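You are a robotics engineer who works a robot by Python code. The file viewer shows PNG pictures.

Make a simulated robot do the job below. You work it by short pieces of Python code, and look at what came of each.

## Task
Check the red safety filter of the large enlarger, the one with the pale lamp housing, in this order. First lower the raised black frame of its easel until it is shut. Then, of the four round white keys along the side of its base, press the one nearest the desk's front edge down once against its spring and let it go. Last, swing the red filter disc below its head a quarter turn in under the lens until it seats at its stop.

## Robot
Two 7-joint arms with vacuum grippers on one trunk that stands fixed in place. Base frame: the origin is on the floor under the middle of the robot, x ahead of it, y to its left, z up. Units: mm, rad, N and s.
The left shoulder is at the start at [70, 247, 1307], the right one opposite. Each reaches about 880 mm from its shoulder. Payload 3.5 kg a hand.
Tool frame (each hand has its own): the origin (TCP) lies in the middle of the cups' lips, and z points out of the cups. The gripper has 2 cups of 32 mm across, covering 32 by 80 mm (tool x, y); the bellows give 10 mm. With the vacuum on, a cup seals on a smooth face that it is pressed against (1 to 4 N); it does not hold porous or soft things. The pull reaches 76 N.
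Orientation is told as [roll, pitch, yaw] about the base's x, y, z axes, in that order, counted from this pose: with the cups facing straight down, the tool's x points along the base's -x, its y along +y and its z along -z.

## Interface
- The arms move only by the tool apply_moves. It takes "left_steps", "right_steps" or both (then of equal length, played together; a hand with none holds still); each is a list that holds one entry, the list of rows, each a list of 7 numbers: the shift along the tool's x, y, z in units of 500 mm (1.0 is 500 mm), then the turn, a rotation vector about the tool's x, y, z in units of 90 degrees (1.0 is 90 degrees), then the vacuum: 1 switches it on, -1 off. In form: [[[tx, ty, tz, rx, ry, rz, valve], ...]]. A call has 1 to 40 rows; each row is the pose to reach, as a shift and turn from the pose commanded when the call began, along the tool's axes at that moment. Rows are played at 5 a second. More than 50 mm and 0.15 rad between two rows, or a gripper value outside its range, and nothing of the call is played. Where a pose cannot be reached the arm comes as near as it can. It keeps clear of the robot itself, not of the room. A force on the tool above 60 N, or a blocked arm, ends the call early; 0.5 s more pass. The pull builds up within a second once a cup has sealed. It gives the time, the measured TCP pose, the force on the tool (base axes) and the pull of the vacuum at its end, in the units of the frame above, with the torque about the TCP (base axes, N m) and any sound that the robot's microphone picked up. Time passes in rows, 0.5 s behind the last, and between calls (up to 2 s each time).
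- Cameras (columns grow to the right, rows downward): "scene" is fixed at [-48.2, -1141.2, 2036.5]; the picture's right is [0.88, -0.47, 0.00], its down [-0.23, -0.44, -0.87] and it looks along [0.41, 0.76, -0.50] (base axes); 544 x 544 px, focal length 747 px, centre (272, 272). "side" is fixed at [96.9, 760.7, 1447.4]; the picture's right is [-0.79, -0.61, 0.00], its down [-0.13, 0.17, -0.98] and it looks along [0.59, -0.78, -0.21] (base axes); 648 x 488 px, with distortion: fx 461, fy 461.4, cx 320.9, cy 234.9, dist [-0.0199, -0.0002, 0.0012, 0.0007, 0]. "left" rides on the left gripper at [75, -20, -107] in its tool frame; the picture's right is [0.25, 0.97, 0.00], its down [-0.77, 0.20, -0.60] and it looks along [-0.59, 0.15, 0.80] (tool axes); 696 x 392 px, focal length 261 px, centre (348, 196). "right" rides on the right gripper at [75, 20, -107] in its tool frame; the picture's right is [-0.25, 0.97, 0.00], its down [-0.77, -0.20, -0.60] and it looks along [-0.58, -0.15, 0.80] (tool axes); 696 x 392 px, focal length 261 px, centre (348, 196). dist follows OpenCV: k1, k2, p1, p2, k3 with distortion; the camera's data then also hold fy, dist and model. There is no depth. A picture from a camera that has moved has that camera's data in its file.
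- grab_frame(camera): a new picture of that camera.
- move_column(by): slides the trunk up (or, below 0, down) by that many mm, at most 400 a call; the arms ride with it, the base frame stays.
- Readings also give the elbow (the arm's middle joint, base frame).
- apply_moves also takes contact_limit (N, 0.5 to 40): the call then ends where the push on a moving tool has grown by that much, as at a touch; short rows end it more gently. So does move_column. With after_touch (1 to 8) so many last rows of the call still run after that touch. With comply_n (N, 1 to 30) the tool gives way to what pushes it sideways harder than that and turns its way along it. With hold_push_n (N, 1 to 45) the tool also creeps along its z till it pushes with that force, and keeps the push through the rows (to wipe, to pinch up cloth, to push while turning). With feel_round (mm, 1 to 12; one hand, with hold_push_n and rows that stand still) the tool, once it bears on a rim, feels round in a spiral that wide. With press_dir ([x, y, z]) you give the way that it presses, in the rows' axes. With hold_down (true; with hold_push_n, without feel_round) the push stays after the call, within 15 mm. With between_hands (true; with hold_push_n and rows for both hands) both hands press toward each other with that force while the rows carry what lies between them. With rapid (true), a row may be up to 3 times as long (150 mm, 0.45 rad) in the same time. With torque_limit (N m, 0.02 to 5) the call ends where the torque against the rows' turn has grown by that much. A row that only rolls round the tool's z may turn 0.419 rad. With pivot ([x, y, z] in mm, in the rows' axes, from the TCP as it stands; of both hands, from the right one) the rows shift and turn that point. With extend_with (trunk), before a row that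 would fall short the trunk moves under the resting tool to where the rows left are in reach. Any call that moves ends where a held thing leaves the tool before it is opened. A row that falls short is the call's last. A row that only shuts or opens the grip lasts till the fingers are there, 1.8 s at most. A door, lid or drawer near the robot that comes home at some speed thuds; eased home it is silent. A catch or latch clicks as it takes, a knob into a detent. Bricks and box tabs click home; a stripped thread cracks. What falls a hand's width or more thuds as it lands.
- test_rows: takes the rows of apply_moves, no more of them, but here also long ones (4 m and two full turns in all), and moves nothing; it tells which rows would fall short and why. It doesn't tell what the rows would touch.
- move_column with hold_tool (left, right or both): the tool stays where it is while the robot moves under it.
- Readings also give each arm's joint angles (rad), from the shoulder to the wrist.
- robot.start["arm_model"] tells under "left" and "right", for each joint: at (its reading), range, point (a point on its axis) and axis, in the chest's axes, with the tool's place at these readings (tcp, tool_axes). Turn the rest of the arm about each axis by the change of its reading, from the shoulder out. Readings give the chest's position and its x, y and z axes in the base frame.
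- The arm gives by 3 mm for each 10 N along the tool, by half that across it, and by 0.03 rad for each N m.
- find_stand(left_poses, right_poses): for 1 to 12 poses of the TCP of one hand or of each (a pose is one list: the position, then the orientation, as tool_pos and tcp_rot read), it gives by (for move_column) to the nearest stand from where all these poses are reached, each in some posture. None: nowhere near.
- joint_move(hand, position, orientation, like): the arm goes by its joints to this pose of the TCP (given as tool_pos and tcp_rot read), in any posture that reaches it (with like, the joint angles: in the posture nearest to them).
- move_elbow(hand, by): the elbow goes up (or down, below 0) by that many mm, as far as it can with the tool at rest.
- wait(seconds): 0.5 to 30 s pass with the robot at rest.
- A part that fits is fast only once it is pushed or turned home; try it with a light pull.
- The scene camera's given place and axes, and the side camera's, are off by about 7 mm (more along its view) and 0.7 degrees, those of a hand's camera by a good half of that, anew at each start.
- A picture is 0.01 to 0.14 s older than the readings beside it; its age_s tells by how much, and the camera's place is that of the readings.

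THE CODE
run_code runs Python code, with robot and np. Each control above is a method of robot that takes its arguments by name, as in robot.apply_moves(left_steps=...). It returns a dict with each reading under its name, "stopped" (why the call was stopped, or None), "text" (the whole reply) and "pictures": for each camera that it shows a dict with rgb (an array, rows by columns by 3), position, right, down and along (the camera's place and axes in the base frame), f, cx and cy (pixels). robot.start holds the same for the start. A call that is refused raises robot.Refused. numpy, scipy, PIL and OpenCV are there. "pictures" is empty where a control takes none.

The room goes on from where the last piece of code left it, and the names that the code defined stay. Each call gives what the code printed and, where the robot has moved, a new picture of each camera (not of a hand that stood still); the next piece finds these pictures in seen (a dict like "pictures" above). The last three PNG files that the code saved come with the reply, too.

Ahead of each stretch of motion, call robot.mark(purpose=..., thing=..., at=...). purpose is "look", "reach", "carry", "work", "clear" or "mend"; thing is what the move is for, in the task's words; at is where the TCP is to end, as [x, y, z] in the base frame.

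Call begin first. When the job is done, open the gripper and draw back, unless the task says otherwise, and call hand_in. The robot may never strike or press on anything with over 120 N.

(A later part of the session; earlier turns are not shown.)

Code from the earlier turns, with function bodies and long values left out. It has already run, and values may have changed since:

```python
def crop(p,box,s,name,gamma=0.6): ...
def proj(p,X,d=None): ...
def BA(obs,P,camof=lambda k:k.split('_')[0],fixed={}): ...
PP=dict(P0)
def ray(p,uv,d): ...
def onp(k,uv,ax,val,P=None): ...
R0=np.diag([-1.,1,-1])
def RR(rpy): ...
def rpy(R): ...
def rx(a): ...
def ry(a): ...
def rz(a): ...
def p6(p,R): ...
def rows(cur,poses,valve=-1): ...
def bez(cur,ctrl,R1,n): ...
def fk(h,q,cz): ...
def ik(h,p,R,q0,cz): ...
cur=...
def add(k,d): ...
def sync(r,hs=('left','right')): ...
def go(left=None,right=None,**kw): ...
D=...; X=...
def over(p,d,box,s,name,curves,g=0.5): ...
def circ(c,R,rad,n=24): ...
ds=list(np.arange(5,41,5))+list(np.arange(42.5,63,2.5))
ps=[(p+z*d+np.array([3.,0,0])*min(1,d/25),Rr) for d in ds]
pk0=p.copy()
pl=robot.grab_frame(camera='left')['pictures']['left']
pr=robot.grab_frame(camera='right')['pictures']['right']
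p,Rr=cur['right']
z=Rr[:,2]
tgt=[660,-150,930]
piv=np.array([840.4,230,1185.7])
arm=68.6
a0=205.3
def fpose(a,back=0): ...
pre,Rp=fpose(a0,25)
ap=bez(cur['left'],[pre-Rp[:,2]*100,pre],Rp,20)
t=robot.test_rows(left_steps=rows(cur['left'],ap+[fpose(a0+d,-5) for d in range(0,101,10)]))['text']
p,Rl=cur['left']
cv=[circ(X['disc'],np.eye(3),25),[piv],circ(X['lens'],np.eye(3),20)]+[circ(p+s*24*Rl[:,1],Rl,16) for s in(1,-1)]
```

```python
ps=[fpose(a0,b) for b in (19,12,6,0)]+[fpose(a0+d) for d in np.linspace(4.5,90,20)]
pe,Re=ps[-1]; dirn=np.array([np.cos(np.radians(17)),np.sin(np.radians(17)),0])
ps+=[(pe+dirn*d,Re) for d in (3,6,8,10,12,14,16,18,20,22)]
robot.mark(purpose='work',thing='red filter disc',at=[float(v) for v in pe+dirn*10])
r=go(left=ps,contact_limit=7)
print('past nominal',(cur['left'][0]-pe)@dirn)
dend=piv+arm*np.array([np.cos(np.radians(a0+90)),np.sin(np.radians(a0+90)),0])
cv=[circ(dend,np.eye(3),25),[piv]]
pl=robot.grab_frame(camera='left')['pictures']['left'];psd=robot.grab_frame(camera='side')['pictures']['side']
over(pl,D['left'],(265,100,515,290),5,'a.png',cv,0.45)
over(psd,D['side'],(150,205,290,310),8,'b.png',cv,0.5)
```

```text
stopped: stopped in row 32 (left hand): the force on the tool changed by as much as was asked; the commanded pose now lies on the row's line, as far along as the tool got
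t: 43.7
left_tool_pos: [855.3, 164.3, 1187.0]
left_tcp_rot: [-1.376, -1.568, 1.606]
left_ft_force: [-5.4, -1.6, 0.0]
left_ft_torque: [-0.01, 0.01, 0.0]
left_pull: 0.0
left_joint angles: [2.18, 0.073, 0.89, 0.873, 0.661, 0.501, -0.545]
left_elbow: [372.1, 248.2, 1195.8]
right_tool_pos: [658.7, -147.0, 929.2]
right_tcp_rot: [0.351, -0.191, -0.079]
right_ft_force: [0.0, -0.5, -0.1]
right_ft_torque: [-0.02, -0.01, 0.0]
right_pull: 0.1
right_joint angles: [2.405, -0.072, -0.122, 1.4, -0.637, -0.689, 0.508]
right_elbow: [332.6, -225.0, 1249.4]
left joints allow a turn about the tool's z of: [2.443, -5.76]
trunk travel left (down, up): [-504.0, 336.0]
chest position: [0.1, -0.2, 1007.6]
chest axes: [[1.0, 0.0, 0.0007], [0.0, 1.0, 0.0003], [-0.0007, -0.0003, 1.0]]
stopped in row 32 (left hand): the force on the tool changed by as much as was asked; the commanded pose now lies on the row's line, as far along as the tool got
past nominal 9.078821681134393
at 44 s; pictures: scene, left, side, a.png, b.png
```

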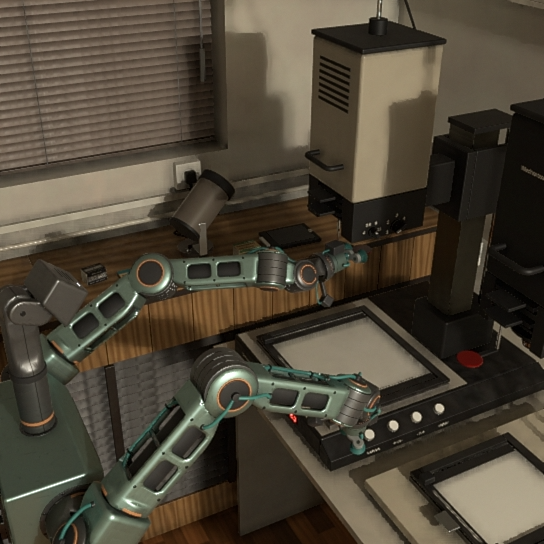

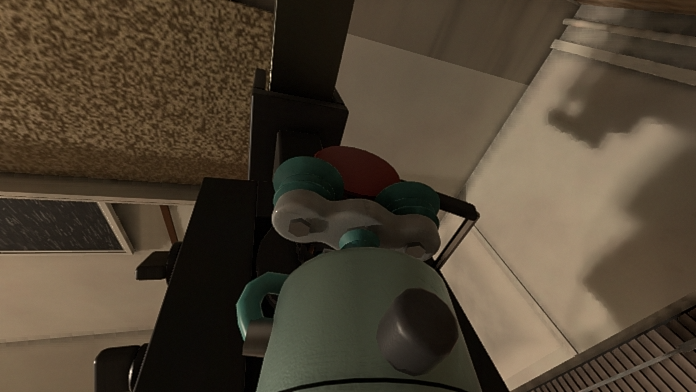

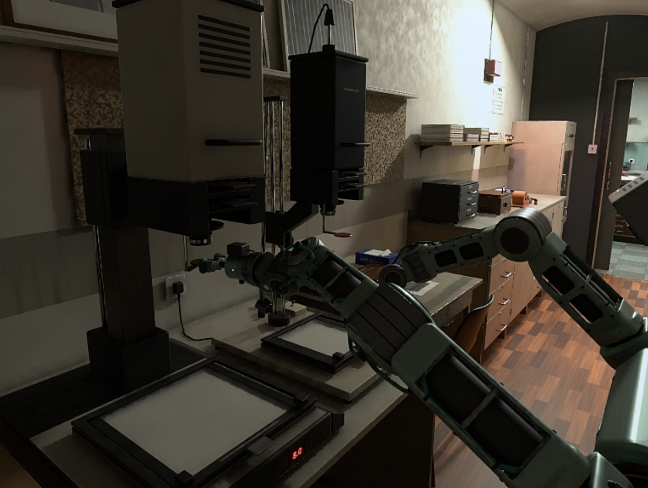

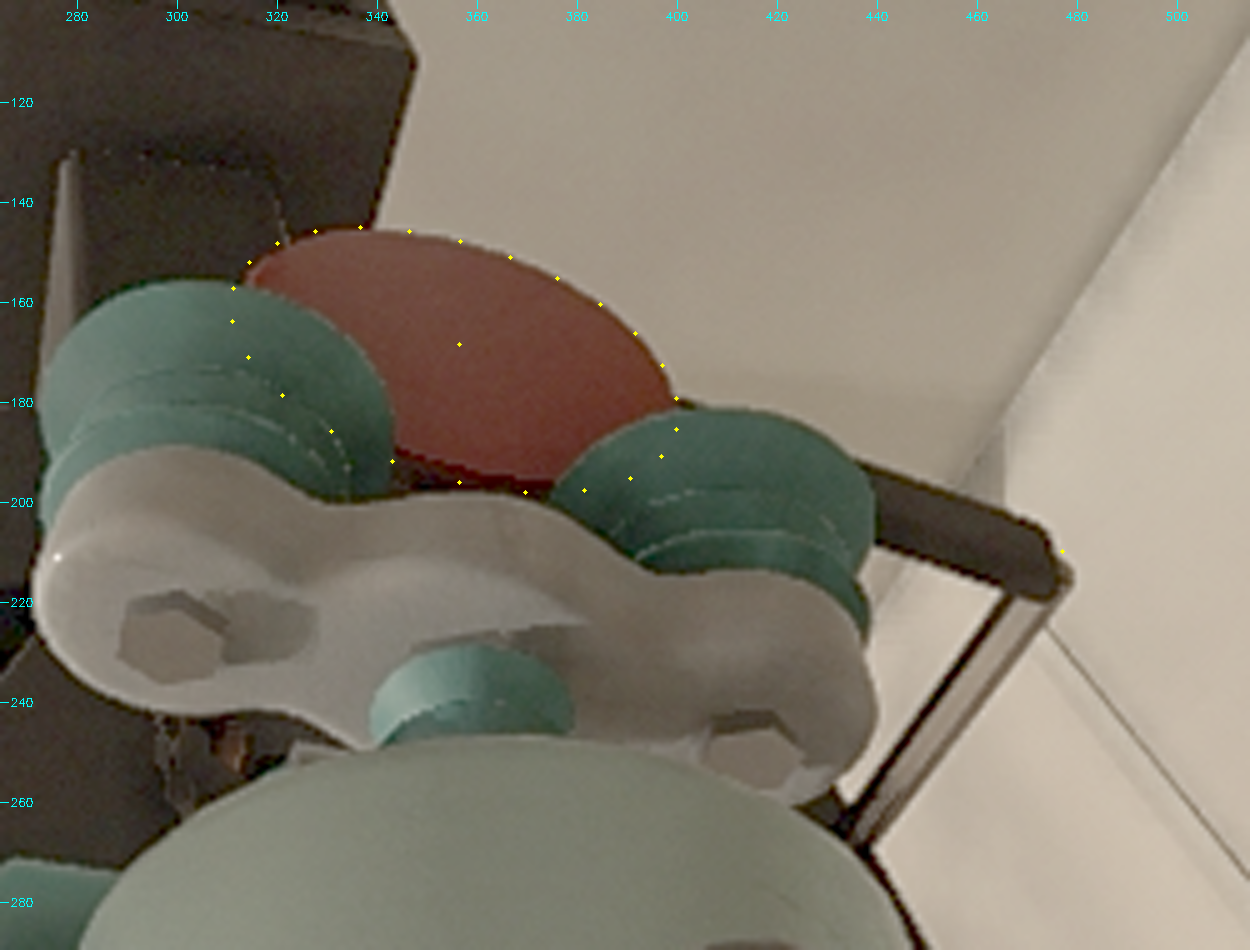

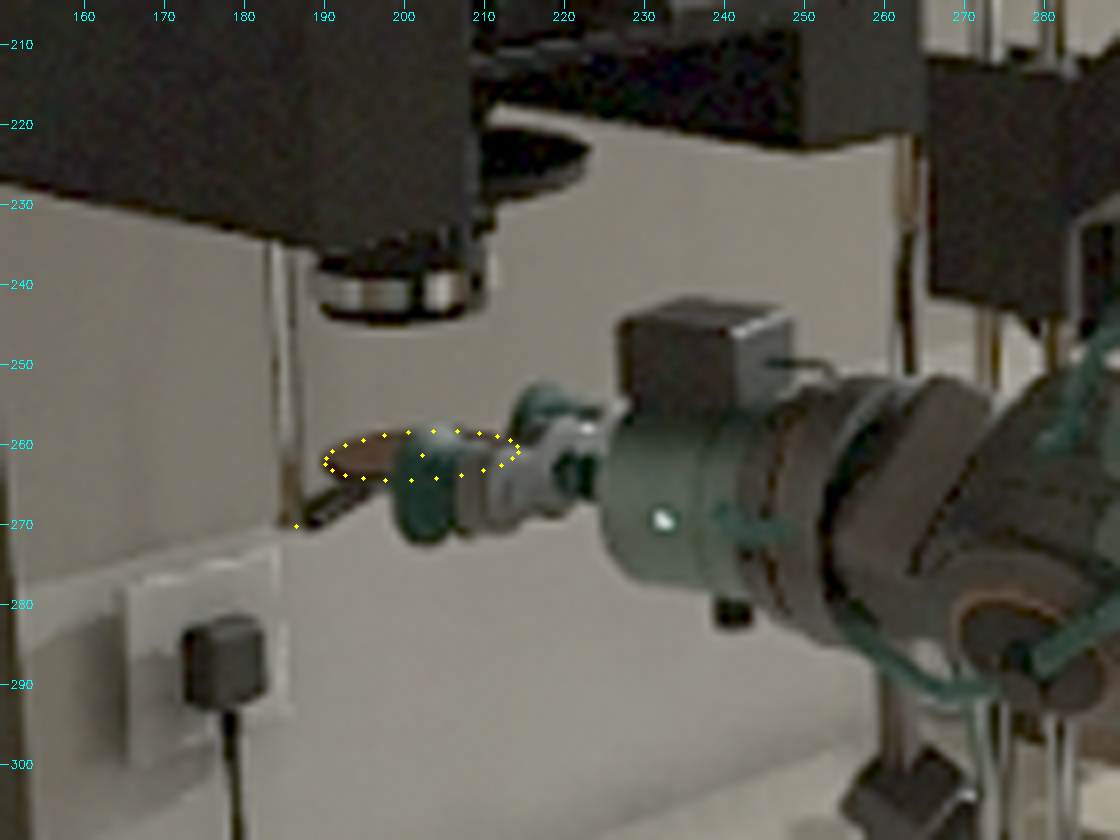

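```python
p,Rl=cur['left']; z=Rl[:,2]
tgt=[665,160,1110]
robot.mark(purpose='clear',thing='red filter disc',at=tgt)
r=go(left=bez(cur['left'],[p-z*70,p-z*130,tgt],rz(5)@ry(-68)@R0,14))
pl=robot.grab_frame(camera='left')['pictures']['left'];psd=robot.grab_frame(camera='side')['pictures']['side'];psc=robot.grab_frame(camera='scene')['pictures']['scene']
over(psc,D['scene'],(225,200,495,480),4,'a.png',cv,0.55)
over(psd,D['side'],(150,205,290,310),8,'b.png',cv,0.5)
crop(robot.grab_frame(camera='right')['pictures']['right'],(340,20,600,280),4,'c.png',0.5);
```

```text
stopped: None
t: 47.0
left_tool_pos: [668.8, 161.6, 1109.3]
left_tcp_rot: [-0.001, -1.189, 0.086]
left_ft_force: [-0.3, -0.5, 1.0]
left_ft_torque: [-0.02, 0.01, 0.0]
left_pull: 0.0
left_joint angles: [2.45, 0.408, 1.068, 1.775, 1.084, 0.417, -0.183]
left_elbow: [296.3, 362.2, 1254.8]
right_tool_pos: [659.6, -147.6, 929.3]
right_tcp_rot: [0.351, -0.189, -0.079]
right_ft_force: [1.0, -0.7, 0.4]
right_ft_torque: [0.03, 0.01, 0.01]
right_pull: 0.0
right_joint angles: [2.405, -0.072, -0.122, 1.4, -0.637, -0.688, 0.508]
right_elbow: [332.6, -225.0, 1249.4]
left joints allow a turn about the tool's z of: [3.316, -3.316]
trunk travel left (down, up): [-504.0, 336.0]
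chest position: [0.4, 0.5, 1007.8]
chest axes: [[1.0, 0.0, -0.0002], [0.0, 1.0, 0.0], [0.0002, 0.0, 1.0]]
at 47 s; pictures: scene, left, side, a.png, b.png, c.png
```

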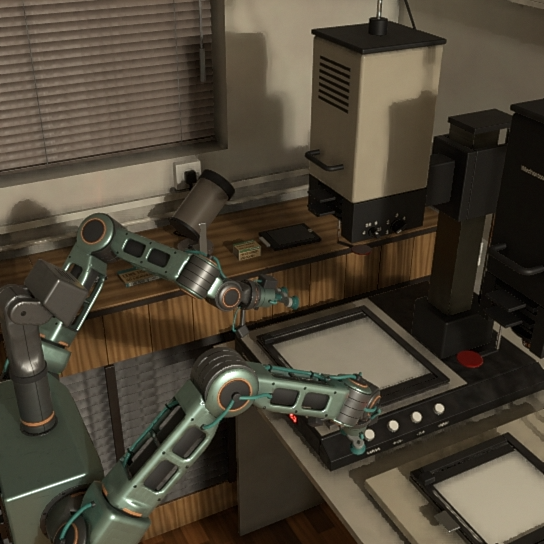

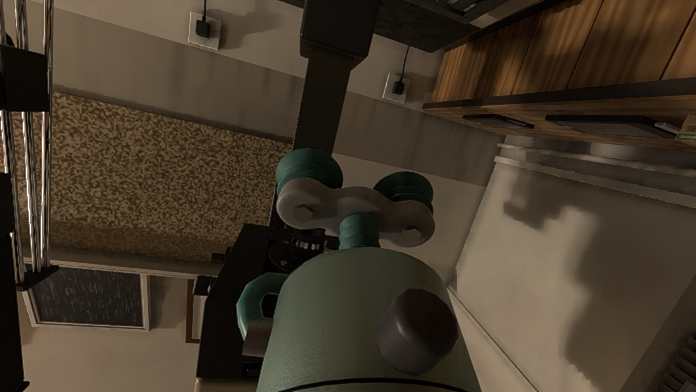

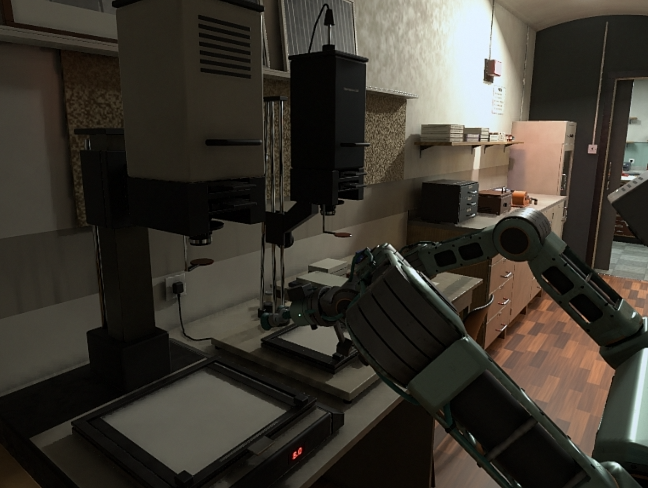

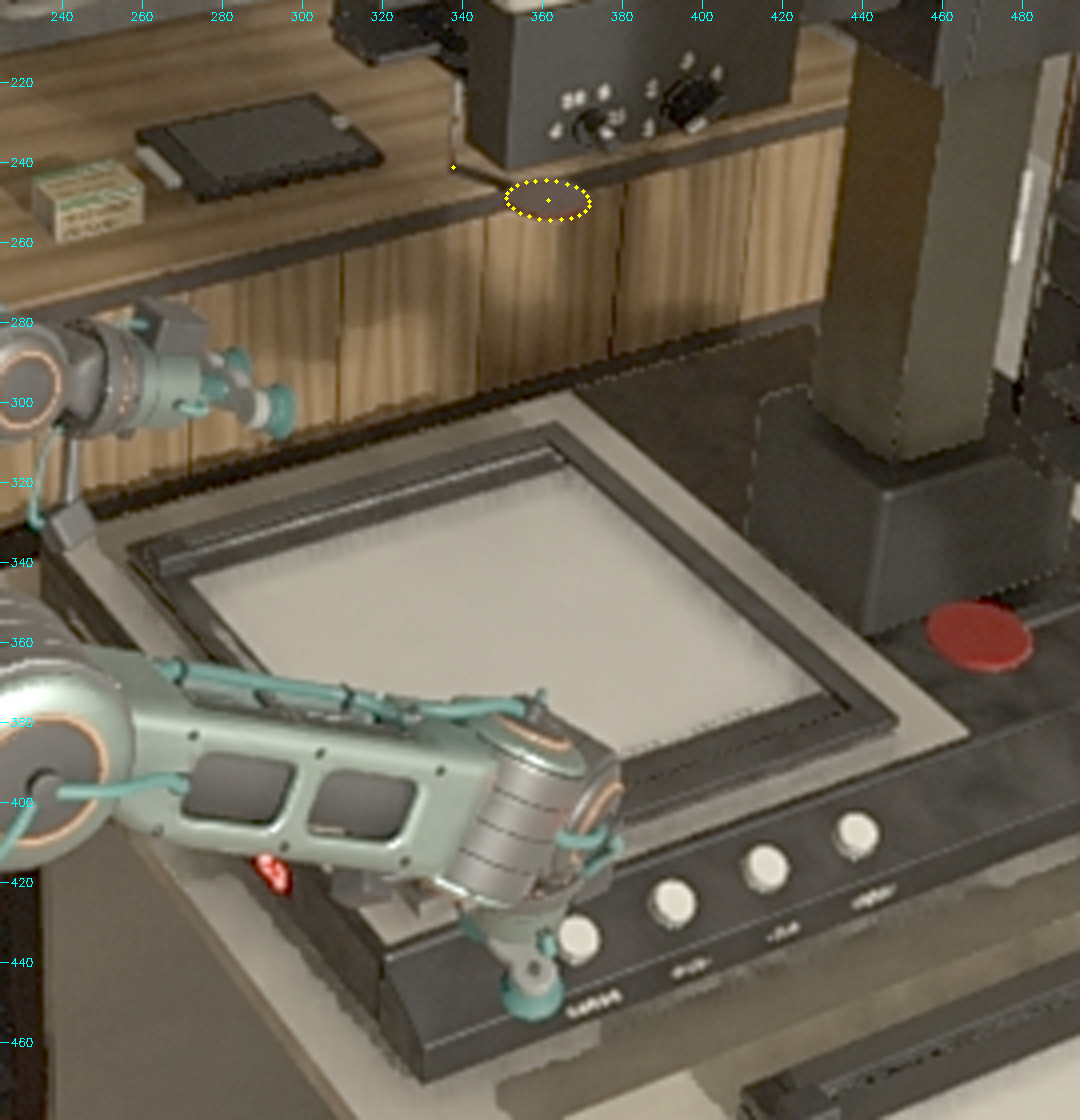

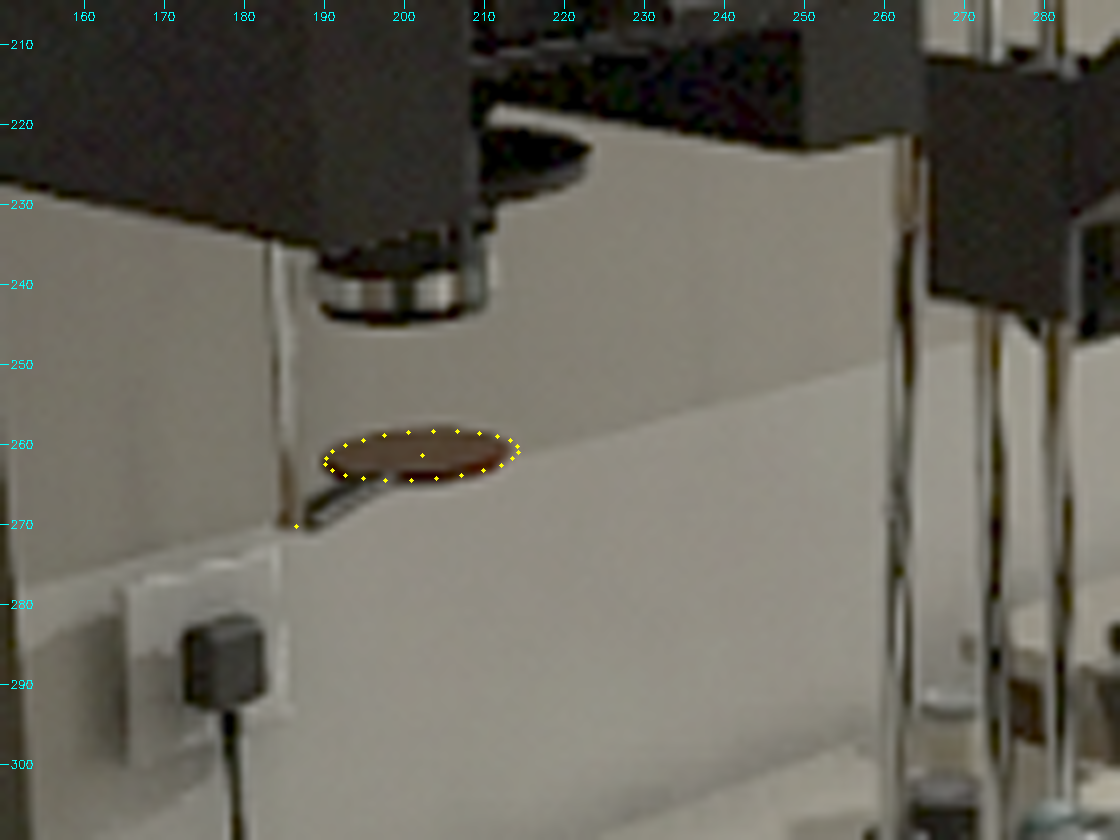

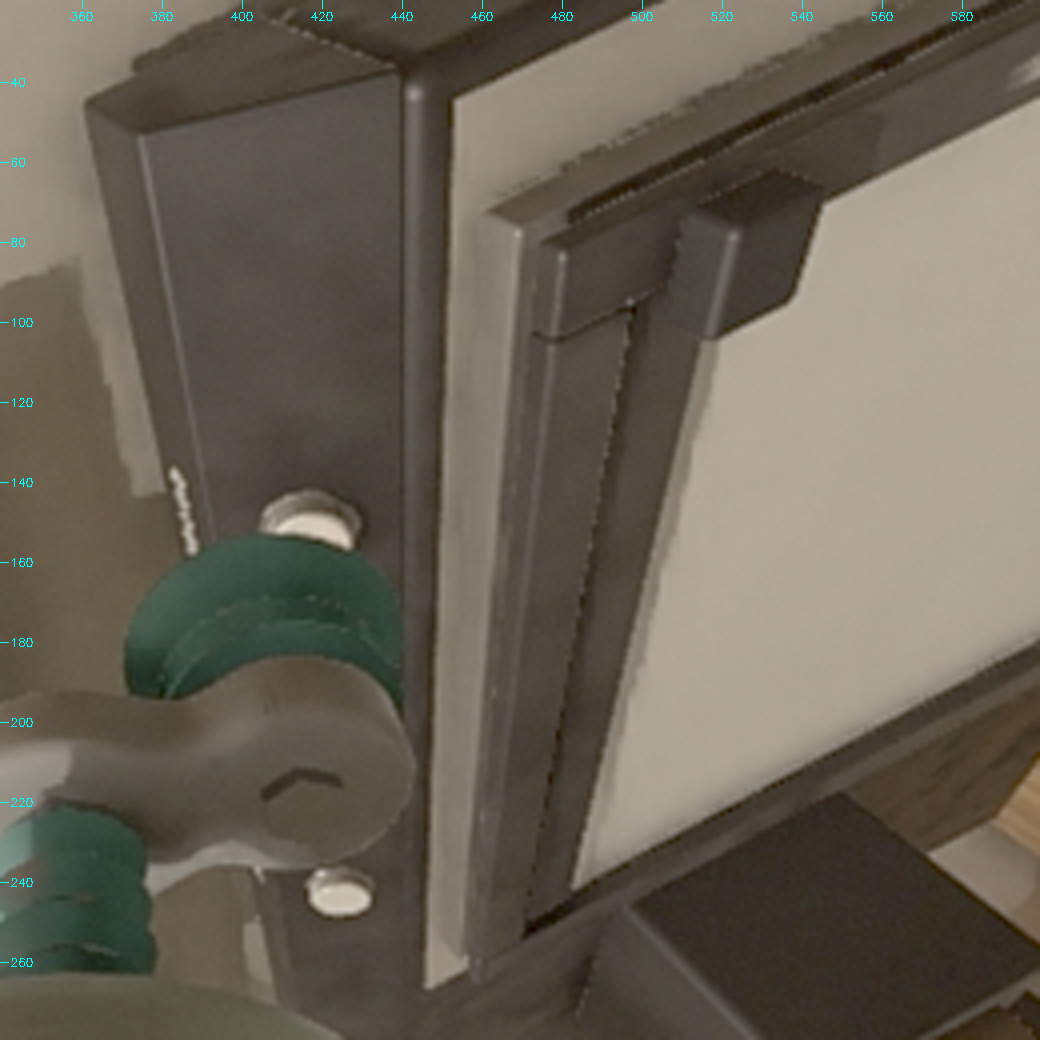

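Request:
hand_in()

```text
Handed in.
```

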